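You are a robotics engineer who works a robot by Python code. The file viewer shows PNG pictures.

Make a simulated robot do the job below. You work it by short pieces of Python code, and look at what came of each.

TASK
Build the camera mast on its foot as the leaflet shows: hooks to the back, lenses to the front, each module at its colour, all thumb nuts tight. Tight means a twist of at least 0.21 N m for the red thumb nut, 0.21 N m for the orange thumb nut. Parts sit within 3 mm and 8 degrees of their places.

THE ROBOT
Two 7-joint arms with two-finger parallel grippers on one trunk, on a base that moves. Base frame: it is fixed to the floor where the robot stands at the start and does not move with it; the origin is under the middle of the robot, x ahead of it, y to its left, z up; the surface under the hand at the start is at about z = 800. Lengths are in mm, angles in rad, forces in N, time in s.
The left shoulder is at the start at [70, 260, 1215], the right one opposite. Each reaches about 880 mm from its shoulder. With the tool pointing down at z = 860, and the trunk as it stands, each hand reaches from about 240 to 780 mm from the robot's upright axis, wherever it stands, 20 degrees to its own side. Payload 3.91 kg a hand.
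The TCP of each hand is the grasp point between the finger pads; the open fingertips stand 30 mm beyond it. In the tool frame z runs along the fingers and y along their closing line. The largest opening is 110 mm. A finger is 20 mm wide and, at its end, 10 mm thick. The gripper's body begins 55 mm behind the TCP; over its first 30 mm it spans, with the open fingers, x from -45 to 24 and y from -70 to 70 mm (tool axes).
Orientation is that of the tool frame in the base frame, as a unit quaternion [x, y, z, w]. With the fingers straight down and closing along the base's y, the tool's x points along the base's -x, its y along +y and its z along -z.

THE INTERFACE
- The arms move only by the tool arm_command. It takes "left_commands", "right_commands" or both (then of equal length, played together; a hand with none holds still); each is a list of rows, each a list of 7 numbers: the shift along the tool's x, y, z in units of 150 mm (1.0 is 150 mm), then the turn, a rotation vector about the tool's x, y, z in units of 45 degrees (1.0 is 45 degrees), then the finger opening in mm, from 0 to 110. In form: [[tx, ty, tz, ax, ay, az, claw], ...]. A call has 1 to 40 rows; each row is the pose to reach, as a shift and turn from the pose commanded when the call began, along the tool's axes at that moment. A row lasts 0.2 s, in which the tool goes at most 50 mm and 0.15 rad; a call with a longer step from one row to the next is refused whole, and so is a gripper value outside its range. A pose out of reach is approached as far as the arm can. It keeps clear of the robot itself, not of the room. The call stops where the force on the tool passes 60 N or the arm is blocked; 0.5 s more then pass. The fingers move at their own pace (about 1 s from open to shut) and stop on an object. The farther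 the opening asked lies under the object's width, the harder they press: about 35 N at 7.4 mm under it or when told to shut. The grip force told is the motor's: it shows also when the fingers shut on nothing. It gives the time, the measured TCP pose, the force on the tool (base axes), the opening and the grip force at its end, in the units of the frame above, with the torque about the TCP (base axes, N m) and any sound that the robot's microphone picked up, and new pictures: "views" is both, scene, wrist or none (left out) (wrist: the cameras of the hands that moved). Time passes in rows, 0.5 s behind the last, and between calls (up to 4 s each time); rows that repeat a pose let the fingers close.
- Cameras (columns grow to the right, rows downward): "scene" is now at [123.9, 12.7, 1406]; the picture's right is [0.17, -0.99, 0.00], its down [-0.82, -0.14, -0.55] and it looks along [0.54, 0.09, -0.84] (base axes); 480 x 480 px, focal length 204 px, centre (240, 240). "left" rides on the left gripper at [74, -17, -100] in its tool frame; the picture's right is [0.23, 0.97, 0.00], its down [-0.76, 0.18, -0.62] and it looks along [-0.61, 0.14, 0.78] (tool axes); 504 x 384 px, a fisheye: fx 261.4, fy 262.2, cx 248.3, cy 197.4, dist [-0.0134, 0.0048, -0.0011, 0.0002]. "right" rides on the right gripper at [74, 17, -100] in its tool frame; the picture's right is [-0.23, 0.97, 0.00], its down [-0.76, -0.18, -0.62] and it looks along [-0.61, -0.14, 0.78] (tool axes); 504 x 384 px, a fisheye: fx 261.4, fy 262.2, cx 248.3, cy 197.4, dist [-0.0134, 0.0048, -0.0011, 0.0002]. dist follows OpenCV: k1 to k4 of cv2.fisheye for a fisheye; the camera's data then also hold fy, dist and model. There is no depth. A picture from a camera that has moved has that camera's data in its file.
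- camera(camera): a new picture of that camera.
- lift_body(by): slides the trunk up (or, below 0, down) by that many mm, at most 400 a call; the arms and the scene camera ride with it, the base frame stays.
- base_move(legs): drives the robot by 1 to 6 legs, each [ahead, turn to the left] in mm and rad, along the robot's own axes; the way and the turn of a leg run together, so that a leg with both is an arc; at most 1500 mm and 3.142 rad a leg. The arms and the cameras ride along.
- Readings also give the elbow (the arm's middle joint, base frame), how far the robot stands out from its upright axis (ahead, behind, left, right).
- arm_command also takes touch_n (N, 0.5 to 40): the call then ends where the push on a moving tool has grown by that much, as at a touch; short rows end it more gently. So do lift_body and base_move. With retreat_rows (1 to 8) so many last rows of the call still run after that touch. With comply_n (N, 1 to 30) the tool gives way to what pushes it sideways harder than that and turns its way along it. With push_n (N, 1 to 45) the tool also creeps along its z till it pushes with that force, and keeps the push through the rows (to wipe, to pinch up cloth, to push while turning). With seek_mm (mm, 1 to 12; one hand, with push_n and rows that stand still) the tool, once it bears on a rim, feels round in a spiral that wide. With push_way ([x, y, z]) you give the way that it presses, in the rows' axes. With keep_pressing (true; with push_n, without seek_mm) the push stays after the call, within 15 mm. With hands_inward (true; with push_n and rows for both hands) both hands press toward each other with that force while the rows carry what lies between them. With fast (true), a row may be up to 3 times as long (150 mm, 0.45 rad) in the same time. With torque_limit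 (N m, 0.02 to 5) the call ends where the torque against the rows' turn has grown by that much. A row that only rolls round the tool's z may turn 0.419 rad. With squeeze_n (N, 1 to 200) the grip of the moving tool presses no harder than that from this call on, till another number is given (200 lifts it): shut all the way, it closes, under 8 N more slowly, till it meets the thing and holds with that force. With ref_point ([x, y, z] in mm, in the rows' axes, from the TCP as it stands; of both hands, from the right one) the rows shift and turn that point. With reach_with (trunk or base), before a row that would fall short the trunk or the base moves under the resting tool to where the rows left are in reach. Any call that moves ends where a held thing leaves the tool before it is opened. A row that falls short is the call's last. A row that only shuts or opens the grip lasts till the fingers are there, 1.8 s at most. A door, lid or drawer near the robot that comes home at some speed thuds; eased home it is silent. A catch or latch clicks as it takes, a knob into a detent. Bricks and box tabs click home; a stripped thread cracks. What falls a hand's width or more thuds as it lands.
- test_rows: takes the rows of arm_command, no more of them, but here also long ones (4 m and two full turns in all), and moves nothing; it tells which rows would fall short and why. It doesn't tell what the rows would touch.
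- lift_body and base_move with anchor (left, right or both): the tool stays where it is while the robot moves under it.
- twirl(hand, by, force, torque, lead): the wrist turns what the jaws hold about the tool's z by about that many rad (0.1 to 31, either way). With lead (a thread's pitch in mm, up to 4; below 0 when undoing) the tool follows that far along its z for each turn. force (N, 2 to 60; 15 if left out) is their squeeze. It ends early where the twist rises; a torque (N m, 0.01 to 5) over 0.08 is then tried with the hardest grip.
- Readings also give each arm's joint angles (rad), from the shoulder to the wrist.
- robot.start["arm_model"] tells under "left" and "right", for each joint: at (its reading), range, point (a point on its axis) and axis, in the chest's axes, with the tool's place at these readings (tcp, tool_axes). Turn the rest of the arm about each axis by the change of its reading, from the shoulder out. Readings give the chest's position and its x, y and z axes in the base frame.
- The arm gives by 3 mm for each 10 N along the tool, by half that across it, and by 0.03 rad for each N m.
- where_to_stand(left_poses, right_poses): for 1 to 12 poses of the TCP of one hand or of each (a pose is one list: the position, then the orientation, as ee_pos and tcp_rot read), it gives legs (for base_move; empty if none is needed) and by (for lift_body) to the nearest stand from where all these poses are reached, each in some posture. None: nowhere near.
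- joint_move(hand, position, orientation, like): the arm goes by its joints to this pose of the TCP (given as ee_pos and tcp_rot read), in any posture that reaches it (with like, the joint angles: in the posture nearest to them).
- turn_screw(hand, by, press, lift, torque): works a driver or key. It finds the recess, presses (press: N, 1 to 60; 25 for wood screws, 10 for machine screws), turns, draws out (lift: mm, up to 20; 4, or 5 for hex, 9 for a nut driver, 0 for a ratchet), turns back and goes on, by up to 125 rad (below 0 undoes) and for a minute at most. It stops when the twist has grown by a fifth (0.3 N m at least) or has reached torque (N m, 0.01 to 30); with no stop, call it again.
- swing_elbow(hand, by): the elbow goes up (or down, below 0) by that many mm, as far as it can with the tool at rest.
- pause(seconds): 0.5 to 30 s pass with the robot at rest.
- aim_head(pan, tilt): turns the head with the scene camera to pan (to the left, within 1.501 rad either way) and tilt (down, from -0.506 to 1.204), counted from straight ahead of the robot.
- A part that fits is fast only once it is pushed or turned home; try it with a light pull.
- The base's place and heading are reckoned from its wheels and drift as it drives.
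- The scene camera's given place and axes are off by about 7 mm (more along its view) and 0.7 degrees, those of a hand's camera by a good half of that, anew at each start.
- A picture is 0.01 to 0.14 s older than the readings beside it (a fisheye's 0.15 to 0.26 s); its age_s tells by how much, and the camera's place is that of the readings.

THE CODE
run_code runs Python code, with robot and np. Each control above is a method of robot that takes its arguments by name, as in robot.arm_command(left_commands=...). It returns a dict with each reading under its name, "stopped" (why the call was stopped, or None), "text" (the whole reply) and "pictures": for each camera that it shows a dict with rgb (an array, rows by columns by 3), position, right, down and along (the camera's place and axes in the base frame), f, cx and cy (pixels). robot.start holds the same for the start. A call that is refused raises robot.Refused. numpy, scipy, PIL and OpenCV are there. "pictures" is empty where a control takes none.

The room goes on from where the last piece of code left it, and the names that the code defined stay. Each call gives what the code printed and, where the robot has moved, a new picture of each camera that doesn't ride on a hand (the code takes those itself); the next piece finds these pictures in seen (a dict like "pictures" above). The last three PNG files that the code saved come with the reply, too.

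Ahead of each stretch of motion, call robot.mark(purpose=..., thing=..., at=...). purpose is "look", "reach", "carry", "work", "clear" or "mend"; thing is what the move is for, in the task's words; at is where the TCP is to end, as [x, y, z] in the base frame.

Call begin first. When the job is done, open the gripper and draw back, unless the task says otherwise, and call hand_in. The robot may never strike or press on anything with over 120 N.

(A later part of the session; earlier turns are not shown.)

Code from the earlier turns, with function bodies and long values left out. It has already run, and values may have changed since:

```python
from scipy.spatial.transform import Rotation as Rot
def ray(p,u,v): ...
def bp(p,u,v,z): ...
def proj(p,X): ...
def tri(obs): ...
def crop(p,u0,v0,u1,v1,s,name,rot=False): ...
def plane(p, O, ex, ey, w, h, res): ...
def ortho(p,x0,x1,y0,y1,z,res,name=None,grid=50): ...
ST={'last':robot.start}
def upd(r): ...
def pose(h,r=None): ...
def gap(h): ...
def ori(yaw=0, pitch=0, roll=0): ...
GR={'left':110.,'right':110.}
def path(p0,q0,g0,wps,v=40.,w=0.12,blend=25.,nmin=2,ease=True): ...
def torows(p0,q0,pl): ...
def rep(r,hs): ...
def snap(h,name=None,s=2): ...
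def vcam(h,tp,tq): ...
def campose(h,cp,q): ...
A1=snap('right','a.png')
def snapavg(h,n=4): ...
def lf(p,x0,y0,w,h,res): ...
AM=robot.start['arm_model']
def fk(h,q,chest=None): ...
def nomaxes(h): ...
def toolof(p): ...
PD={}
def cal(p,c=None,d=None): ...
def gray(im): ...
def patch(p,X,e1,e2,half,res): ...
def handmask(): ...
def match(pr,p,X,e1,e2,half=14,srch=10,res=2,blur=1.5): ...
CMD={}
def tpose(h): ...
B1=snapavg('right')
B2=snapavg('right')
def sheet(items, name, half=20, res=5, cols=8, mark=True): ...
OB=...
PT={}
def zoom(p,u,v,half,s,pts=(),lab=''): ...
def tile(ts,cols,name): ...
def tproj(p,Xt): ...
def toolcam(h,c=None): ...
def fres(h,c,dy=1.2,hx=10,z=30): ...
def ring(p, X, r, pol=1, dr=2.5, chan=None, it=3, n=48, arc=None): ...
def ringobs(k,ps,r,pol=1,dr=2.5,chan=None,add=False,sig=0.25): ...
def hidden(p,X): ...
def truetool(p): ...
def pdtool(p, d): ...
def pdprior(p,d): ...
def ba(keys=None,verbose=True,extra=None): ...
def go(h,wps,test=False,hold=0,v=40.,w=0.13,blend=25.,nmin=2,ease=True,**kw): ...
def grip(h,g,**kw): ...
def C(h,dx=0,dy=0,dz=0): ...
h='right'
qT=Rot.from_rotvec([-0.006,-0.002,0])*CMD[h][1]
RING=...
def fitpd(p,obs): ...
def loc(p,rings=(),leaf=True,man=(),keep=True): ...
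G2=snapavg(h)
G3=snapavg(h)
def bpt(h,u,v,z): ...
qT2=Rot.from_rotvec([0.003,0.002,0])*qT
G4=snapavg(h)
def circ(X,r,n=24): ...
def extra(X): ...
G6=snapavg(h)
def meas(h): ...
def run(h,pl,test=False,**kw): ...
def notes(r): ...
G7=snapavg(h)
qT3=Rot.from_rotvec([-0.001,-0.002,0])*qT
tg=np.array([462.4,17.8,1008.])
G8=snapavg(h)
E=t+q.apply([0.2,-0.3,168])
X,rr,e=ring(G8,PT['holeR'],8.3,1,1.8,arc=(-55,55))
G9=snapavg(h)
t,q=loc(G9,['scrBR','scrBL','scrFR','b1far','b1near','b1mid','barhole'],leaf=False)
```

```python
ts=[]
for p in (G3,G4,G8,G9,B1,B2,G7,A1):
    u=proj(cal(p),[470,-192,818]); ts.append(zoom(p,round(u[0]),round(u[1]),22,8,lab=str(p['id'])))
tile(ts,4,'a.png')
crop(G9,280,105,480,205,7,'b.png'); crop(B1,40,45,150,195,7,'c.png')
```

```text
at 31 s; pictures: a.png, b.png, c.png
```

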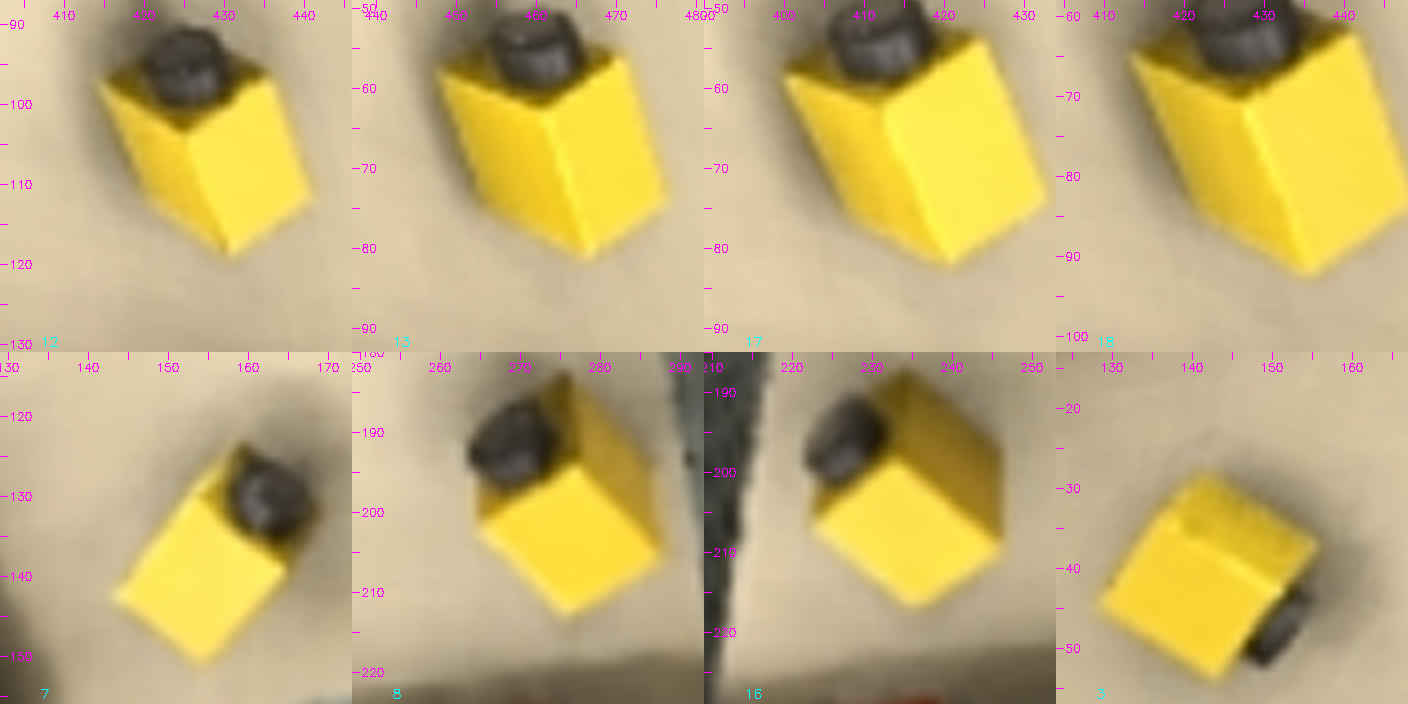

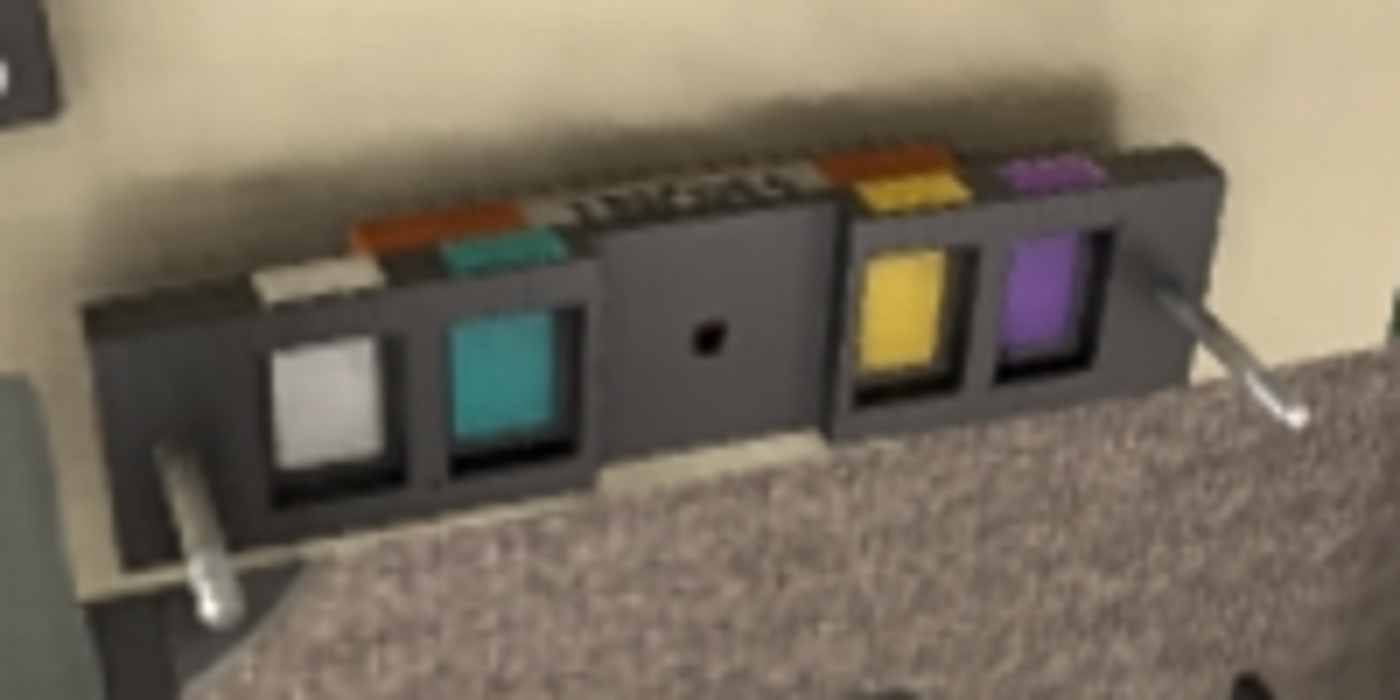

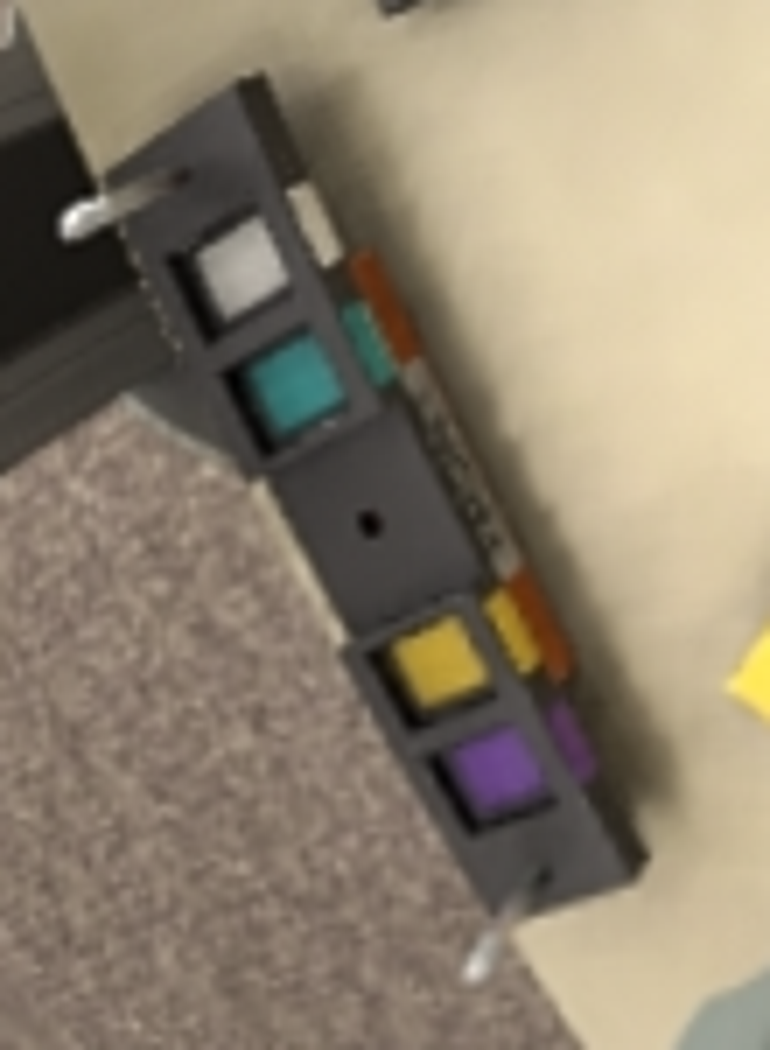

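```python
def T(o):
    X,e=tri([(cal(p),u,v) for p,u,v in o]); return X,np.round(np.linalg.norm(e,axis=1),1).tolist()
Y={}
Y['fl']=T([(G3,425,103.7),(G4,460.7,62.5),(G8,412,62.3),(G9,427,70.5),(B1,153.5,130),(B2,264,202),(G7,222.5,206.3),(A1,151.5,42.7)])
Y['fr']=T([(G3,436,97),(G4,471.3,56.3),(G8,424.5,53.3),(G9,441.5,62),(B1,165,139.3),(B2,277.3,193.7),(G7,233,198.3),(A1,143,54.3)])
Y['br']=T([(G3,441,112),(G4,476.5,74.5),(G8,433,73.5),(B1,154.3,151.3),(B2,288,205.5),(G7,246.5,209.5),(A1,128,44.3)])
Y['bl']=T([(G3,430.7,119.3),(G4,466.5,81.7),(G8,420.7,82.3),(G9,435.5,93),(B1,143,142.7),(B2,276,213.3),(G7,235.5,217),(A1,137,33)])
Y['bot']=T([(G3,414.3,97),(G4,447.5,58),(G8,399.7,58.3),(G9,413,65.3),(A1,156,37)])
for k,v in Y.items(): print(k,v)
c7=lambda x,y,u0,v0:(x/7+u0-.5,y/7+v0-.5)
print('studW',T([(G9,*c7(218,612,280,105)),(B1,*c7(72,226,40,45)),(G8,304,170)]))
print('studP',T([(G9,*c7(1296,420,280,105)),(B1,*c7(473,972,40,45)),(G8,450.5,148.5)]))
print('studWb',T([(G9,*c7(175,452,280,105)),(B1,*c7(183,177,40,45))]),'studPb',T([(G9,*c7(1160,290,280,105)),(B1,*c7(545,876,40,45))]))
def top(yaw,pitch): return ori(yaw,pitch,180)
qS=top(5.4,50); print(qS.as_matrix().T)
gp=np.array([561.2,-219.3,832])-qS.apply([0,0,18]); ip=np.array([458,61.2,860])-qS.apply([0,0,18])
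go(h,[(C(h,0,0,60),None,28),((500,-150,1000),top(5.4,25)),(gp+[-15,0,60],qS),(gp,qS),(gp+[0,0,50],qS),(ip+[0,-90,190],qS),(ip+[0,0,190],qS),(ip,qS),(ip+[-50,0,40],qS)],v=48,w=.14,blend=5,ease=False,test=True)
```

```text
fl (array([ 484.1, -181.7,  831.8]), [0.3, 0.3, 0.5, 0.2, 0.4, 0.5, 0.5, 0.2])
fr (array([ 496.4, -201.8,  831.6]), [0.8, 0.6, 0.6, 0.6, 0.3, 0.5, 0.6, 0.4])
br (array([ 471.1, -217.9,  831. ]), [0.3, 0.4, 0.5, 0.3, 0.4, 0.3, 0.3])
bl (array([ 458.8, -197.7,  832. ]), [0.3, 0.3, 0.4, 0.4, 0.4, 0.1, 0.5, 0.9])
bot (array([ 483.4, -182.1,  801.1]), [0.4, 0.1, 0.4, 0.3, 0.2])
studW (array([371.3, -34.2, 873.6]), [1.4, 0.9, 1.8])
studP (array([ 386.2, -232.9,  875.3]), [0.5, 0.1, 0.3])
studWb (array([366.4, -35.6, 826. ]), [0.3, 0.2]) studPb (array([ 382.1, -237.9,  825.2]), [0.1, 0.1])
[[ 0.6  0.1  0.8]
 [ 0.1 -1.   0. ]
 [ 0.8  0.1 -0.6]]
24 right hand would fall short: row 18, 19, 20, 21, 22, 23, 24 (row 18: the arm would meet the robot's body; short by 36.0 mm and 0.0 rad; another posture of the arm reaches the last pose; with reach_with the robot looks for a place from which the rows are in reach)
at 31 s; pictures: scene
```

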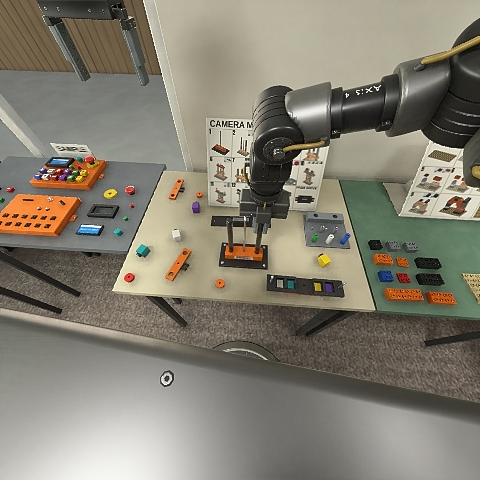

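```python
def trows(h,poses,start=None):
    p0,q0=CMD[h]; rows=torows(p0,q0,[(np.array(p,float),q,30) for p,q in poses])
    return robot.test_rows(**{h+'_commands':rows})['text']
for yaw,pit,dz in [(5.4,50,0),(5.4,45,0),(15,50,0),(20,50,0),(5.4,50,50),(5.4,50,100),(12,50,100),(5.4,50,150),(5.4,50,200)]:
    qS=top(yaw,pit); o=qS.apply([0,0,18])+[0,0,dz]
    gp=np.array([561.2,-219.3,832])-o; ip=np.array([458,61.2,857])-o
    print(yaw,pit,dz,trows(h,[(C(h,0,0,60),CMD[h][1]),(gp+[-15,0,60],qS),(gp,qS),(gp+[0,0,50],qS),(ip+[0,-90,190],qS),(ip+[0,0,190],qS),(ip+[0,0,120],qS),(ip+[0,0,60],qS),(ip,qS),(ip+[-50,0,40],qS)]))
```

```text
5.4 50 0 right hand would fall short: row 6, 7, 8, 9, 10 (row 6: the arm would meet the robot's body; short by 54.0 mm and 0.0 rad; another posture of the arm reaches the last pose; with reach_with the robot looks for a place from which the rows are in reach)
5.4 45 0 right hand would fall short: row 7, 8, 9, 10 (row 7: the arm would meet the robot's body; short by 34.0 mm and 0.0 rad; another posture of the arm reaches the last pose; with reach_with the robot looks for a place from which the rows are in reach)
15 50 0 right hand would fall short: row 8, 9, 10 (row 8: joint 2, 5 at its end (1 is at the shoulder); short by 41.0 mm and 0.0 rad; another posture of the arm reaches the last pose; with reach_with the robot looks for a place from which the rows are in reach)
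20 50 0 right hand would fall short: row 10 (row 10: joint 2, 5 at its end (1 is at the shoulder); short by 51.0 mm and 0.0 rad; another posture of the arm reaches the last pose; with reach_with the robot looks for a place from which the rows are in reach)
5.4 50 50 right hand would fall short: row 5, 6, 7, 8, 9, 10 (row 5: the arm would meet the robot's body; short by 23.0 mm and 0.0 rad; another posture of the arm reaches the last pose; with reach_with the robot looks for a place from which the rows are in reach)
5.4 50 100 every row is in reach
12 50 100 right hand would fall short: row 5, 6, 7, 8, 10 (row 5: the arm would meet the robot's body; short by 5.0 mm and 0.0 rad; another posture of the arm reaches the last pose; with reach_with the robot looks for a place from which the rows are in reach)
5.4 50 150 every row is in reach
5.4 50 200 every row is in reach
at 31 s; pictures: scene
```

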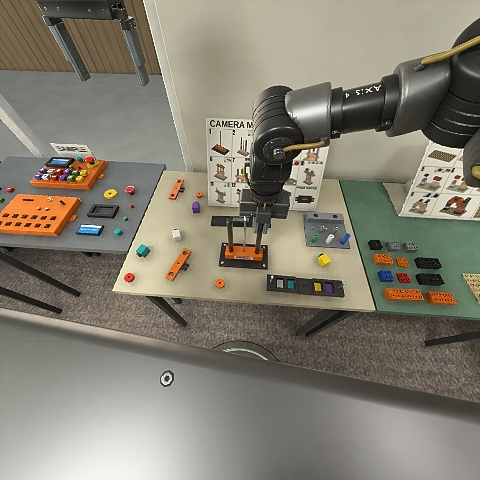

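```python
def fkf(h,q):
    m=AMn[h]; Rr=np.eye(3); t=np.zeros(3); pts=np.zeros((7,3)); ax=np.zeros((7,3))
    for i in range(7):
        a=m['a'][i]; c=m['c'][i]; pts[i]=Rr@c+t; ax[i]=Rr@a; th=q[i]-m['at'][i]
        Ri=np.eye(3)+np.sin(th)*m['K'][i]+(1-np.cos(th))*m['K2'][i]
        t=t+Rr@(c-Ri@c); Rr=Rr@Ri
    return Rr@m['tcp']+t,Rr@m['T'],pts,ax
AMn={}
for hh in ('left','right'):
    m=AM[hh]; a=np.array(m['axis']); a/=np.linalg.norm(a,axis=1,keepdims=True)
    K=np.array([[[0,-v[2],v[1]],[v[2],0,-v[0]],[-v[1],v[0],0]] for v in a])
    AMn[hh]=dict(a=a,c=np.array(m['point']),at=np.array(m['at']),K=K,K2=K@K,tcp=np.array(m['tcp']),T=Rot.from_matrix(np.array(m['tool_axes']).T).as_matrix(),lo=np.array(m['range'])[:,0],hi=np.array(m['range'])[:,1])
def ik(h,p,q,seed,cz=None,it=40):
    cz=ST['last']['chest position'][2] if cz is None else cz
    p=np.array(p,float)-[0.4,0.3,cz]; Rm=q.as_matrix(); x=np.array(seed,float); m=AMn[h]
    for _ in range(it):
        t,Rr,pts,ax=fkf(h,x); e=np.r_[(p-t)/300,Rot.from_matrix(Rm@Rr.T).as_rotvec()]
        if np.linalg.norm(e)<1e-3: return x,pts+[0,0,cz]
        J=np.vstack([np.cross(ax,t-pts).T/300,ax.T]); d=J.T@np.linalg.solve(J@J.T+1e-4*np.eye(6),e)
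        blk=((x<=m['lo']+1e-6)&(d<0))|((x>=m['hi']-1e-6)&(d>0))
        if blk.any():
            J[:,blk]=0; d=J.T@np.linalg.solve(J@J.T+1e-4*np.eye(6),e)
        x=np.clip(x+d*min(1,0.5/np.abs(d).max()),m['lo'],m['hi'])
    return None,None
rng=np.random.default_rng(0)
def postures(h,p,q,cz=None,n=40,show=6):
    m=AMn[h]; S=[]
    for _ in range(n):
        x,pts=ik(h,p,q,rng.uniform(m['lo'],m['hi']),cz)
        if x is not None: S.append((pts[3],x,np.min(np.minimum(x-m['lo'],m['hi']-x))))
    S.sort(key=lambda s:-s[0][2])
    if not S: print('   none'); return S
    best=max(S,key=lambda s:s[2])
    for s in [S[i] for i in sorted(set(np.linspace(0,len(S)-1,show).astype(int)))]+[best]: print('   elbow',np.round(s[0]),np.round(s[1],2).tolist(),round(s[2],2))
    return S
qS=top(5.4,50); o=qS.apply([0,0,18]); print(ST['last']['right_joint angles'],ST['last']['right_elbow'])
for cz in (1215,1340):
  for n,P_ in dict(pick=[561,-219,832],over=[458,61,1045],down=[458,61,857]).items():
    print(cz,n); postures('right',P_-o,qS,cz,show=4)
```

```text
[1.873, -0.068, -1.897, 1.682, -1.196, 0.26, 0.099] [430.7, -206.0, 1320.0]
1215 pick
   elbow [ 412. -424. 1211.] [1.63, 0.49, -2.54, 2.04, -0.12, -1.11, -0.7] 0.02
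   elbow [ 291. -514. 1039.] [0.89, 0.81, -1.46, 2.04, -0.26, -1.15, -1.47] 0.47
   elbow [ 125. -144.  858.] [0.07, -0.33, 0.18, 2.04, 0.07, -1.22, 2.66] 0.07
   elbow [ 121. -277.  839.] [0.05, 0.05, -0.1, 2.04, -0.1, -1.22, -3.0] 0.0
   elbow [ 299. -514. 1049.] [0.94, 0.81, -1.52, 2.04, -0.25, -1.15, -1.42] 0.47
1215 over
code31:24: RuntimeWarning: divide by zero encountered in scalar divide
  x=np.clip(x+d*min(1,0.5/np.abs(d).max()),m['lo'],m['hi'])
   none
1215 down
   elbow [ 414. -158. 1091.] [1.29, -0.22, -2.42, 1.85, 1.47, -1.95, -2.14] 0.0
   elbow [ 414. -167. 1084.] [1.27, -0.19, -2.37, 1.86, 1.39, -1.93, -2.12] 0.08
   elbow [ 259. -195.  892.] [0.48, -0.1, -0.96, 1.86, -1.33, -1.91, -1.0] 0.1
   elbow [ 244. -180.  888.] [0.44, -0.15, -0.88, 1.85, -1.47, -1.95, -0.96] 0.0
   elbow [ 332. -254.  941.] [0.75, 0.06, -1.43, 1.93, -0.44, -1.8, -1.36] 0.2
1340 pick
   elbow [ 396. -411. 1218.] [1.29, 0.46, -2.54, 1.7, 0.32, -1.03, -1.07] 0.02
   elbow [ 248. -475. 1083.] [0.59, 0.68, -1.45, 1.7, 0.31, -0.9, -1.99] 0.81
   elbow [  99. -304.  964.] [-0.0, 0.14, -0.23, 1.71, 0.03, -0.81, -2.97] 0.03
   elbow [  97. -297.  963.] [-0.01, 0.11, -0.21, 1.71, 0.02, -0.81, -3.0] 0.0
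   elbow [ 272. -477. 1103.] [0.71, 0.69, -1.62, 1.7, 0.32, -0.92, -1.87] 0.81
1340 over
   elbow [ 428. -191. 1235.] [1.33, -0.12, -2.17, 2.01, 1.15, -2.01, -2.04] 0.0
   elbow [ 427. -194. 1231.] [1.32, -0.11, -2.16, 2.01, 1.12, -2.0, -2.03] 0.0
   elbow [ 239. -166. 1013.] [0.42, -0.19, -0.81, 2.01, -1.15, -2.01, -1.39] 0.0
   elbow [ 239. -166. 1013.] [0.42, -0.19, -0.81, 2.01, -1.15, -2.01, -1.39] 0.0
   elbow [ 427. -194. 1231.] [1.32, -0.11, -2.16, 2.01, 1.12, -2.0, -2.03] 0.0
1340 down
   elbow [ 370. -168. 1126.] [0.98, -0.17, -1.91, 1.48, -1.34, -1.43, 0.05] 0.13
   elbow [ 239. -205. 1005.] [0.48, -0.07, -1.69, 1.47, 1.41, -1.18, -2.93] 0.06
   elbow [ 46. -94. 999.] [-0.14, -0.4, -0.71, 1.57, 0.88, -0.55, 2.65] 0.0
   elbow [ 124. -164.  977.] [0.11, -0.18, -1.13, 1.52, 1.17, -0.79, 2.96] 0.05
   elbow [ 361. -240. 1098.] [0.91, 0.02, -1.98, 1.64, 0.03, -1.54, -1.25] 0.42
at 31 s; pictures: none, as the robot has not moved
```

```python
import warnings; warnings.filterwarnings('ignore')
def margin(h,p,q,cz,n=25):
    m=AMn[h]; best=(-1,None,None)
    for _ in range(n):
        x,pts=ik(h,p,q,rng.uniform(m['lo'],m['hi']),cz)
        if x is not None:
            mg=np.min(np.minimum(x-m['lo'],m['hi']-x))
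            if mg>best[0]: best=(round(mg,2),np.round(pts[3]),np.round(x,2).tolist())
    return best
for cz in (1300,1400):
  for yaw,pit in [(18,48),(5,30),(15,33)]:
    qS=top(yaw,pit); o=qS.apply([0,0,20])
    for n,P_ in dict(pick=[561,-219,832],over=[458,61,1045],down=[458,61,860]).items(): print(cz,yaw,pit,n,margin('right',P_-o,qS,cz))
for yaw,pit,dz in [(18,48,130),(18,48,185),(12,48,185),(5,30,0),(5,30,100)]:
    qS=top(yaw,pit); o=qS.apply([0,0,20])+[0,0,dz]
    gp=np.array([561.2,-219.3,832])-o; ip=np.array([458,61.2,857])-o
    print(yaw,pit,dz,trows(h,[(C(h,0,0,60),CMD[h][1]),(gp+[-15,0,60],qS),(gp,qS),(gp+[0,0,50],qS),(ip+[0,-90,190],qS),(ip+[0,0,190],qS),(ip+[0,0,120],qS),(ip+[0,0,60],qS),(ip,qS),(ip+[-50,0,40],qS)]))
```

```text
1300 18 48 pick (np.float64(0.69), array([ 269., -513., 1099.]), [0.78, 0.81, -1.52, 1.82, -0.01, -0.78, -1.81])
1300 18 48 over (np.float64(0.11), array([ 406., -258., 1123.]), [1.1, 0.08, -1.73, 2.16, 0.77, -1.89, -2.31])
1300 18 48 down (np.float64(0.55), array([ 368., -285., 1067.]), [0.93, 0.15, -1.84, 1.83, -0.09, -1.44, -1.42])
1300 5 30 pick (np.float64(0.42), array([ 204., -337.,  953.]), [0.29, 0.22, -0.16, 1.72, -1.04, -1.32, -1.98])
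1300 5 30 over (np.float64(0.07), array([ 416., -136., 1394.]), [1.86, -0.26, -1.86, 1.93, -1.39, -0.32, 0.54])
1300 5 30 down (np.float64(0.33), array([ 262., -238.,  973.]), [0.5, 0.02, -1.21, 1.74, 0.03, -1.68, -2.04])
1300 15 33 pick (np.float64(0.74), array([ 342., -485., 1160.]), [1.11, 0.71, -1.72, 1.78, -0.6, -0.75, -1.16])
1300 15 33 over (np.float64(0.04), array([ 428., -158., 1375.]), [1.8, -0.19, -1.82, 2.01, -1.43, -0.46, 0.4])
1300 15 33 down (np.float64(0.44), array([ 257., -257.,  970.]), [0.49, 0.07, -1.26, 1.79, 0.24, -1.57, -2.34])
1400 18 48 pick (np.float64(0.93), array([ 231., -468., 1126.]), [0.51, 0.66, -1.32, 1.5, 0.12, -0.56, -2.07])
1400 18 48 over (np.float64(0.38), array([ 364., -288., 1161.]), [0.9, 0.15, -1.73, 2.02, 0.43, -1.63, -2.04])
1400 18 48 down (np.float64(0.51), array([ 277., -272., 1082.]), [0.6, 0.11, -1.81, 1.49, 0.68, -1.11, -2.23])
1400 5 30 pick (np.float64(0.98), array([ 311., -444., 1172.]), [0.81, 0.59, -1.5, 1.48, -0.48, -0.81, -1.33])
1400 5 30 over (np.float64(0.1), array([ 422., -120., 1417.]), [1.66, -0.31, -2.05, 1.81, -1.3, -0.51, 0.5])
1400 5 30 down (np.float64(0.41), array([ 239., -233., 1061.]), [0.44, 0.01, -1.34, 1.46, 0.35, -1.38, -2.23])
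1400 15 33 pick (np.float64(1.02), array([ 294., -460., 1168.]), [0.76, 0.64, -1.47, 1.49, -0.35, -0.7, -1.61])
1400 15 33 over (np.float64(0.2), array([ 266., -232., 1076.]), [0.51, -0.0, -1.1, 1.95, 0.07, -1.81, -2.34])
1400 15 33 down (np.float64(0.5), array([ 283., -268., 1086.]), [0.59, 0.1, -1.44, 1.52, -0.2, -1.28, -1.73])
18 48 130 every row is in reach
18 48 185 every row is in reach
12 48 185 every row is in reach
5 30 0 every row is in reach
5 30 100 every row is in reach
at 31 s; pictures: scene
```

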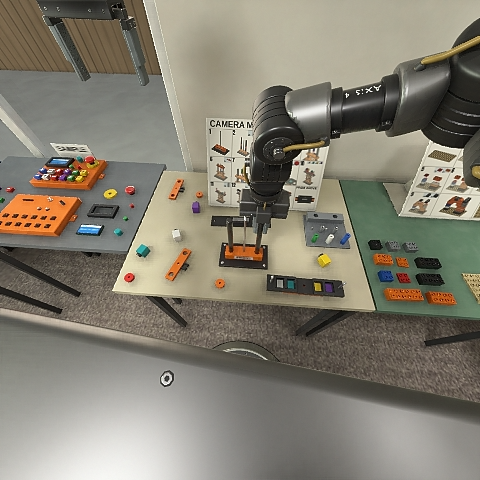

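```python
def body(by,**kw):
    z0=ST['last']['chest position'][2]; r=upd(robot.lift_body(by=by,**kw)); dz=r['chest position'][2]-z0
    for k in CMD:
        if kw.get('anchor') not in (k,'both'): CMD[k]=(CMD[k][0]+[0,0,by if abs(dz-by)<3 else dz],CMD[k][1])
    print('chest',r['chest position'],{k:np.round(meas(k)[0]-CMD[k][0],1).tolist() for k in CMD}); notes(r); return r
robot.mark(purpose='clear',thing='tube',at=C(h,0,0,150).tolist())
grip(h,28)
body(150)
qS=top(18,48); GS=np.array([0,0,20.])
gp=np.array([561.2,-219.3,832])-qS.apply(GS)
wp=[((480,-120,1060),top(10,18),32),(gp+[-12,-4,75],qS,34),(gp+[0,0,35],qS,34,25)]
go(h,wp,test=True)
robot.mark(purpose='reach',thing='white sleeve',at=gp.tolist())
go(h,wp)
H1=snapavg(h); crop(H1,0,0,504,260,3,'a.png')
t,q=loc(H1,['sp1','sp2','green','blue','white'])
```

```text
right t 32.2 rows 1 tcp [464.6, 18.9, 978.2] -cmd [0.2, 0.1, 0.3] [0.0018, -0.0003, 0.002] F [0.3, 0.1, 0.3] T [0.02, 0.0, 0.01] gap 27.9 gf 0.0 J [1.873, -0.066, -1.899, 1.682, -1.196, 0.258, 0.096]
chest [1.5, 0.4, 1367.1] {'right': [0.6, 0.6, -0.5], 'left': [1.2, -0.2, -1.6]}
13 every row is in reach
right t 37.8 rows 13 tcp [546.6, -224.5, 880.1] -cmd [-0.5, -0.6, -0.3] [-0.0003, -0.0002, 0.0004] F [0.0, 0.5, 0.1] T [0.0, -0.03, 0.01] gap 34.0 gf 0.1 J [1.093, 0.707, -2.121, 1.724, 0.248, -0.745, -1.574]
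loc 19 13 med 0.2 {'sp1': 0.1, 'sp2': 0.2, 'green': 0.1, 'blue': 0.2, 'white': 0.3} true [ 547.2 -224.8  878.7] true-read [ 0.3 -0.5 -0.5] true-cmd [ 0.1 -0.9 -1.6] [0.0004, -0.0002, 0.0009]
at 38 s; pictures: scene, a.png
```

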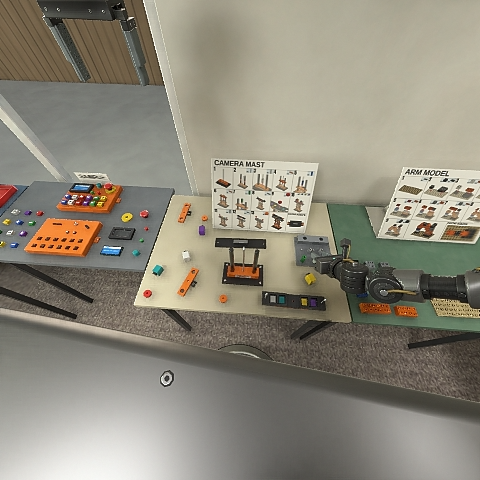

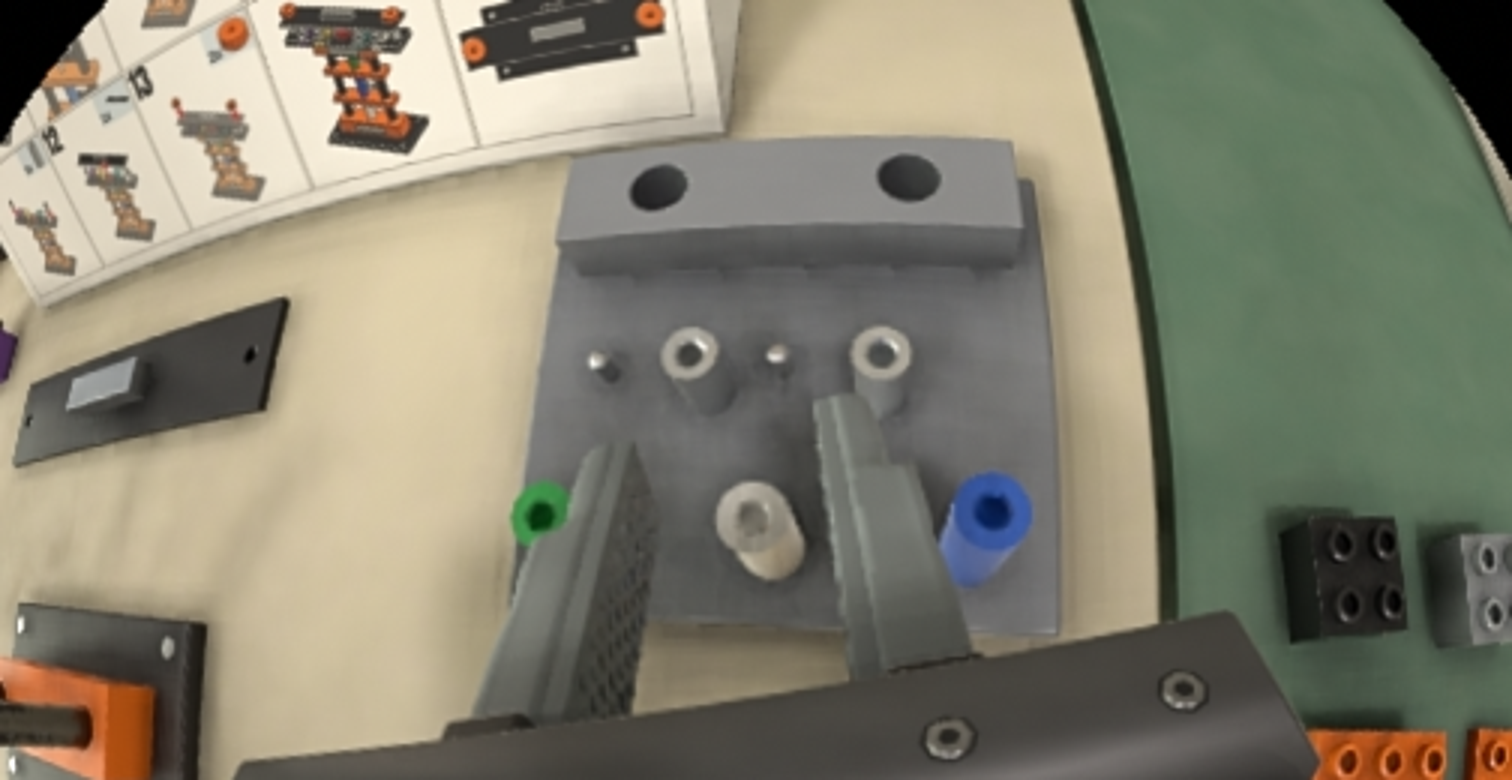

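```python
RING.update(tb1=(8.4,1,3),tb2=(8.4,1,3))
Xw,rw,e=ring(H1,PT['white'],8,-1,1.5); print(Xw,rw,e,ring(H1,PT['white'],3.5,1,1.5),PT['white'])
d=np.r_[Xw[:2],832]-(t+q.apply(GS)); print(d)
go(h,[(C(h,d[0],d[1],d[2]+12),None,30),(C(h,*d),None,28)],v=18)
grip(h,0)
H2=snapavg(h); PD[H2['id']]=PD[H1['id']].copy(); t,q=loc(H2,['sp1','sp2','blue'])
Xs,rs,e=ring(H2,PT['white'],3.5,1,1.8); print(Xs,rs,e)
SL=dict(top=q.inv().apply(Xs-t),up=q.inv().apply([0,0,1]),L=36); print(np.round(SL['top'],2).tolist(),np.round(SL['up'],3).tolist())
tile([zoom(H2,245,160,50,8,proj(cal(H2),np.vstack([circ(Xs,rs),circ(Xs,8)])))],1,'a.png')
```

```text
[ 561.9 -219.8  841.2] 8.159111096837869 0.09503168033156406 (array([ 561.3, -219.8,  841.2]), np.float64(3.554961521549845), 0.18375089447151738) [ 561.4 -219.9  841.2]
[  0.5   0.4 -33.4]
right t 38.9 rows 4 tcp [548.4, -222.9, 846.2] -cmd [0.8, 0.6, -0.8] [0.0, -0.0004, 0.0002] F [-0.2, -0.1, 0.5] T [0.0, 0.01, 0.0] gap 28.6 gf 0.1 J [1.028, 0.658, -2.124, 1.609, 0.297, -0.695, -1.585]
right t 39.7 rows 1 tcp [548.8, -223.3, 846.1] -cmd [1.2, 0.1, -0.9] [-0.0004, -0.001, -0.0005] F [0.8, -1.6, 1.4] T [-0.03, 0.0, -0.06] gap 14.6 gf 35.5 J [1.028, 0.658, -2.124, 1.607, 0.298, -0.695, -1.585]
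loc 20 6 med 0.22 {'sp1': 0.3, 'sp2': 0.1, 'blue': 0.2} true [ 548.4 -223.4  845.4] true-read [ 1.2 -0.4 -1.2] true-cmd [ 0.9  0.1 -1.6] [-0.0007, 0.0011, -0.0007]
[ 561.5 -219.   841.2] 3.541940687307789 0.17179051146948576
[6.1, -0.15, 13.03] [0.742, 0.0, -0.67]
at 40 s; pictures: scene, a.png
```

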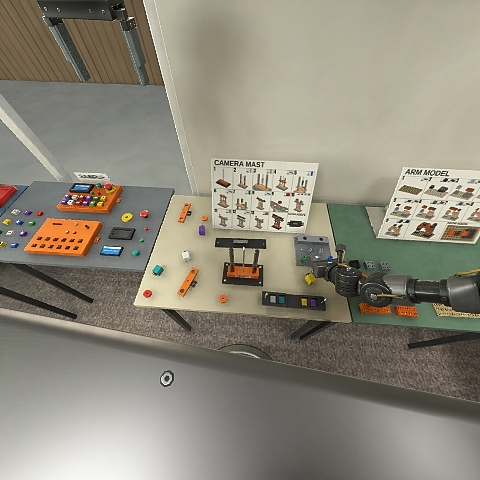

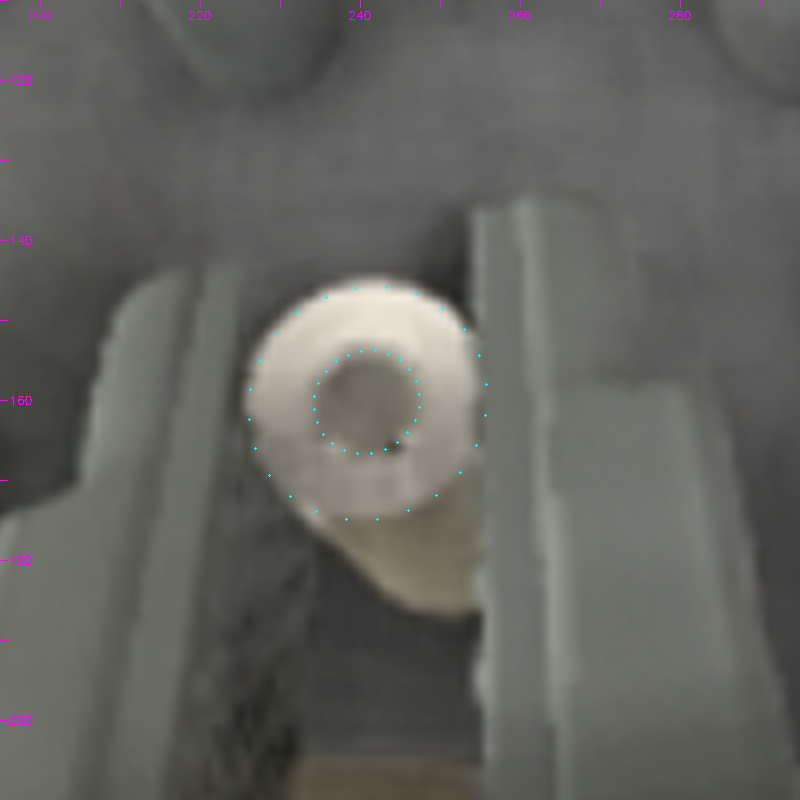

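```python
SL['top']=SL['top']+np.array([0.3,0,0.3]); SL['bot']=SL['top']-36*SL['up']
hv=np.array([457.9,61.4,1016])-qS.apply(SL['bot'])
back=-np.array([np.cos(np.radians(18)),np.sin(np.radians(18)),0])
wp=[(C(h,0,0,35),qS,0,20),((535,-200,930),qS),(hv+[0,-90,5]+back*15,qS),(hv+back*26,qS,0,30)]
go(h,wp,test=True)
robot.mark(purpose='carry',thing='white sleeve',at=(hv-[0,0,183]).tolist())
go(h,wp,blend=15)
H3=snapavg(h); crop(H3,0,0,504,260,3,'a.png')
ts=[]
for p in (G4,G6,G8,H3):
    u=proj(cal(p),[457.9,61.4,1009]); ts.append(zoom(p,round(u[0]),round(u[1]),15,12,proj(cal(p),circ([457.9,61.4,1009],2.2,12)),str(p['id'])))
tile(ts,4,'b.png')
```

```text
14 every row is in reach
right t 44.4 rows 14 tcp [417.6, 48.4, 1057.9] -cmd [-2.1, -0.4, 1.7] [0.0007, -0.0001, 0.0005] F [1.7, -1.0, 0.1] T [0.0, 0.0, -0.03] gap 14.6 gf 34.9 J [0.534, 0.08, -1.121, 2.149, -0.567, -1.775, -1.721]
at 44 s; pictures: scene, a.png, b.png
```

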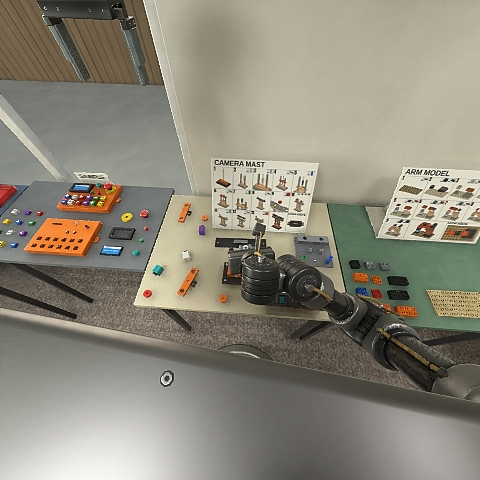

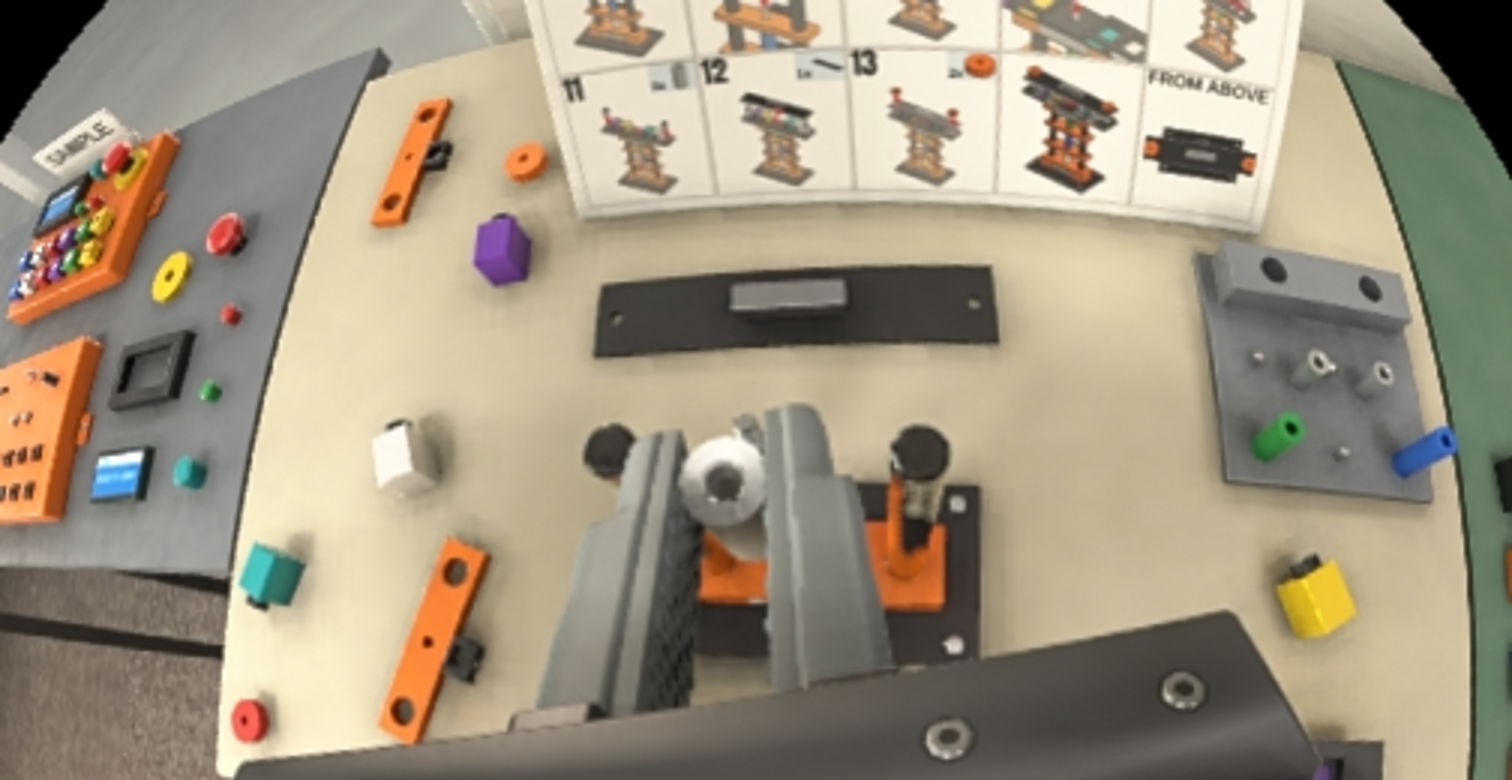

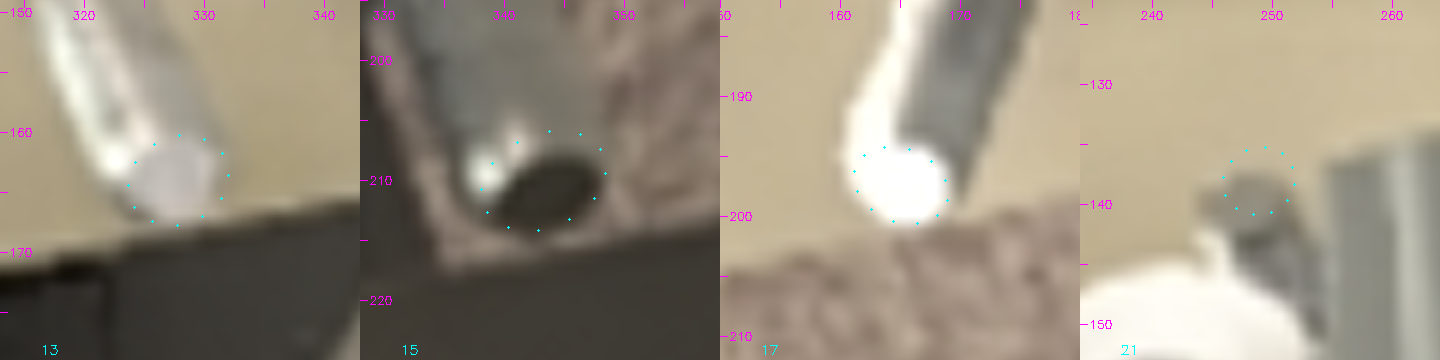

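```python
t,q=loc(H3,['sp1','sp2','green','blue','scrBR','scrFR','b1far','b1near','b1mid'])
OB['rodtop']=[(G4,327.7,164.2,.4),(G6,343.5,211.2,.4),(G8,165.4,197.3,.4),(H3,248.3,140.1,.3)]
PT['tL']=np.array([454,103,988.]); PT['tR']=np.array([462,19.4,988.])
for k in('white','tube1','tube2'): pass
ringobs('b2near',[H3,G3,A1],8.2,add=True); ringobs('b2far',[H3,A1],8.2,add=True); ringobs('b2mid',[H3,G3],3.2,dr=2,add=True)
ringobs('tb1',[H1,G7,H3],8.4); ringobs('tb2',[H1,H3],8.4)
def extra(X):
    s=[X[k][2] for k in('scrBR','scrFR','scrBL')]
    return [(X['holeR'][2]-X['holeL'][2])/.2,(X['covR'][2]-X['covL'][2])/.5,(X['sp1'][2]-X['sp2'][2])/.2,(s[0]-s[1])/.2,(s[0]-s[2])/.2,(X['tb1'][2]-X['tb2'][2])/.2,
      (X['b1far'][2]-X['b1near'][2])/.2,(X['b1far'][2]-X['b1mid'][2])/.2,*(((X['holeR']+X['holeL'])/2-X['rodbase'])/.3),(np.linalg.norm(X['holeR']-X['holeL'])-np.linalg.norm(X['b1far']-X['b1near']))/.2,
      *[(X[k][2]-X['b1mid'][2])/.3 for k in('b2near','b2mid','b2far')],(np.linalg.norm(X['b2far']-X['b2near'])-np.linalg.norm(X['b1far']-X['b1near']))/.3]
OB.pop('tube1',None); OB.pop('tube2',None)
ba(extra=extra,verbose=['rodtop','rodbase','holeL','holeR','b1far','b1near','b2far','b2near','b2mid','blue','green','sp1','sp2'])
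t,q=truetool(H3)
Xs,rs,e=ring(H3,t+q.apply(SL['top']),3.5,1,1.5); print('sleeve top now',q.inv().apply(Xs-t),rs,e,SL['top'],'up',np.round(q.apply(SL['up']),4).tolist())
print('bottom - rodtop',t+q.apply(SL['bot'])-PT['rodtop'])
for k,arc in(('tL',(-20,200)),('tR',(0,360))): print(k,ring(H3,PT[k],7.8,1,2,arc=arc))
```

```text
loc 21 29 med 0.15 {'sp1': 0.3, 'sp2': 0.2, 'green': 0.3, 'blue': 0.2, 'scrBR': 0.3, 'scrFR': 0.1, 'b1far': 0.2, 'b1near': 0.2, 'b1mid': 0.2} true [ 417.9   48.5 1055.7] true-read [ 2.2 -0.4 -2.5] true-cmd [-1.8 -0.3 -0.5] [0.0024, -0.0009, -0.0001]
   b2near 21 [685.  394.4 806.5] 7.38 0.19
   b2near 12 [682.9 393.8 806.5] 8.13 0.18
   b2near 3 [685.  397.1 806.5] 7.73 0.12
   b2far 21 [765.5 392.7 810.1] 7.23 0.25
   b2far 3 [766.8 395.4 810.1] 7.03 0.29
   b2mid 21 [728.6 398.1 804.8] 2.5 0.15
   b2mid 12 [725.4 396.1 804.8] 3.24 0.08
   tb1 19 [ 658.1 -174.7  829. ] 8.44 0.09
   tb1 16 [ 657.3 -175.   829. ] 8.36 0.13
   tb1 21 [ 658.  -175.6  829. ] 8.4 0.14
   tb2 19 [ 665.  -244.6  829.6] 8.53 0.09
   tb2 21 [ 664.7 -245.1  829.6] 8.29 0.18
right [3.11, 2.84, -4.23] [-0.0061, -0.0024, -0.005] sd [0.25, 0.22, 0.34] [0.0012, 0.0015, 0.0015]
left [0.63, -0.07, 0.62] [-0.0002, 0.0007, 0.0012] sd [2.4, 2.38, 2.85] [0.0038, 0.004, 0.0047]
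scene [-3.1, -0.44, -0.0] [0.0034, -0.0001, -0.0042] sd [2.83, 2.76, 1.64] [0.0039, 0.0039, 0.0025]
 pic 0 left 3 med 0.24 [-0.01, 0.05, 0.04] [-0.0004, 0.0, 0.0022]
 pic 1 right 16 med 0.14 [-0.25, 0.01, 0.26] [-0.0, -0.0019, 0.0025]
 pic 3 right 47 med 0.15 [1.16, 0.53, -0.26] [0.0016, 0.0037, 0.0019]
 pic 4 right 37 med 0.17 [1.11, -0.22, -0.26] [0.0017, 0.0036, 0.0035]
 pic 6 scene 19 med 0.22 [-0.03, -0.0, -0.0] [0.0, -0.0, -0.0001]
 pic 7 right 29 med 0.13 [0.3, 1.46, 0.8] [-0.0072, -0.0009, -0.0065]
 pic 8 right 42 med 0.14 [-1.19, -0.42, 0.0] [-0.0007, -0.0014, -0.0253]
 pic 10 right 26 med 0.11 [0.57, 0.18, -0.19] [0.0001, -0.0001, 0.0042]
 pic 11 right 29 med 0.1 [0.24, -0.21, -0.09] [-0.0006, -0.0001, 0.0034]
 pic 12 right 20 med 0.1 [-0.9, -0.13, 0.4] [0.001, 0.0005, 0.0032]
 pic 13 right 11 med 0.17 [0.51, -0.11, -3.61] [0.0026, 0.0, 0.0028]
 pic 15 right 9 med 0.1 [-1.08, 0.16, 1.59] [-0.0004, -0.004, 0.0021]
 pic 16 right 30 med 0.14 [-0.01, 0.79, -1.12] [0.0016, -0.0005, 0.004]
 pic 17 right 9 med 0.08 [-0.13, -0.52, -0.99] [0.0017, 0.0009, 0.0019]
 pic 18 right 7 med 0.12 [0.18, 0.38, -0.58] [0.0006, -0.0005, 0.0018]
 pic 19 right 15 med 0.11 [-0.31, 0.18, -0.06] [0.0001, 0.0002, 0.0003]
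 pic 20 right 5 med 0.11 [-0.3, 0.4, 1.16] [-0.0008, -0.0019, -0.0005]
 pic 21 right 35 med 0.14 [-0.3, 0.67, 2.52] [-0.0013, 0.0008, 0.0001]
green [ 556.  -169.7  841.3] sd [0.3 0.3 0.5] [(1, 0.1), (3, 0.3), (7, 0.1), (8, 0.1), (6, 0.1), (12, 0.1), (13, 0.2), (17, 0.1), (19, 0.1), (21, 0.3)]
blue [ 566.1 -269.4  853.6] sd [0.4 0.4 0.6] [(3, 0.2), (7, 0.2), (8, 0.1), (10, 0.1), (11, 0.1), (12, 0.1), (19, 0.2), (20, 0.1), (21, 0.1)]
sp1 [ 602.2 -195.5  833.3] sd [0.3 0.3 0.5] [(3, 0.1), (4, 0.2), (7, 0.3), (8, 0.3), (11, 0.2), (12, 0.1), (16, 0.2), (19, 0.1), (20, 0.2), (21, 0.2)]
sp2 [ 606.7 -242.2  833.3] sd [0.4 0.4 0.5] [(3, 0.2), (4, 0.1), (7, 0.1), (8, 0.2), (10, 0.1), (11, 0.1), (12, 0.0), (19, 0.2), (20, 0.1), (21, 0.2)]
holeR [461.8  19.6 833.3] sd [0.4 0.4 0.7] [(1, 0.0), (7, 0.2), (6, 0.0), (12, 0.0), (13, 0.1), (15, 0.1)]
holeL [453.6 103.1 833.3] sd [0.6 0.5 0.7] [(1, 0.1), (8, 0.1), (6, 0.1)]
rodtop [ 457.4   61.  1009.1] sd [0.4 0.3 0.5] [(13, 0.1), (15, 0.1), (17, 0.1), (21, 0.1)]
b1far [430.5 256.7 809.3] sd [0.6 0.8 0.9] [(6, 0.3), (8, 0.6), (13, 0.2), (12, 0.2), (1, 0.1), (15, 0.1), (17, 0.1), (18, 0.1), (21, 0.2)]
b1near [348.8 275.8 809.2] sd [0.7 0.8 0.9] [(6, 0.2), (13, 0.3), (12, 0.1), (1, 0.1), (15, 0.1), (17, 0.1), (18, 0.1), (21, 0.2)]
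b2near [682.5 392.7 809.3] sd [1.  1.2 1. ] [(1, 0.3), (6, 0.2), (0, 0.2), (21, 0.1), (12, 0.1), (3, 0.2)]
b2mid [724.  393.6 809.3] sd [1.1 1.3 1. ] [(3, 0.5), (6, 0.5), (21, 0.3), (12, 0.2)]
b2far [766.5 394.9 809.3] sd [1.1 1.3 1. ] [(1, 2.3), (6, 0.2), (0, 0.1), (21, 0.1), (3, 0.2)]
rodbase [457.6  61.3 833.4] sd [0.5 0.5 0.8] [(13, 0.1), (12, 0.6), (6, 0.2)]
sleeve top now [ 6.1  0.1 13.1] 3.3853107726051617 0.11595265203134941 [ 6.4 -0.1 13.3] up [-0.0025, -0.0019, 1.0]
bottom - rodtop [-26.4  -7.7   7.1]
tL (array([453.1, 102.1, 988. ]), np.float64(8.05066547748055), 0.1465013807106157)
tR (array([461.5,  19.3, 988. ]), np.float64(7.75851003340709), 0.09593876098628673)
at 44 s; pictures: none, as the robot has not moved
```

```python
RING.update(tL=(7.9,1,2),tR=(7.9,1,2),b2near=(8,1,3),b2far=(8,1,3))
PT['tL']=ring(H3,PT['tL'],7.8,1,2,arc=(-20,200))[0]; PT['tR']=ring(H3,PT['tR'],7.8,1,2)[0]; OB['tL']=[]; OB['tR']=[]
go(h,[(C(h,26.4,7.7,-3),None)],v=15,nmin=3)
H4=snapavg(h); t,q=loc(H4,['sp1','sp2','green','blue','scrBR','scrFR','b1far','b1near','b1mid','tb1','tb2'])
print('bottom - rodtop',t+q.apply(SL['bot'])-PT['rodtop'],ring(H4,PT['tR'],7.8,1,2),PT['tR'])
crop(H4,100,60,400,260,4,'a.png')
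```

```text
right t 45.6 rows 4 tcp [445.0, 56.4, 1052.8] -cmd [-1.0, -0.1, -0.4] [0.0008, -0.0006, 0.0011] F [0.0, 0.3, 1.1] T [0.01, 0.05, 0.02] gap 14.6 gf 34.4 J [0.574, 0.073, -1.101, 2.063, -0.572, -1.702, -1.719]
loc 22 33 med 0.11 {'sp1': 0.1, 'sp2': 0.1, 'green': 0.2, 'blue': 0.1, 'b1far': 0.2, 'b1mid': 0.3, 'tb1': 0.1, 'tb2': 0.2} true [ 444.4   56.2 1051.5] true-read [ 0.1 -0.4 -1.5] true-cmd [-1.7 -0.4 -1.7] [0.0019, -0.0, -0.0004]
bottom - rodtop [ 0.5 -0.2  2.2] (array([462.4,  18.6, 988. ]), np.float64(7.032521324719344), 0.21032273613941666) [461.5  19.2 988. ]
at 46 s; pictures: scene, a.png
```

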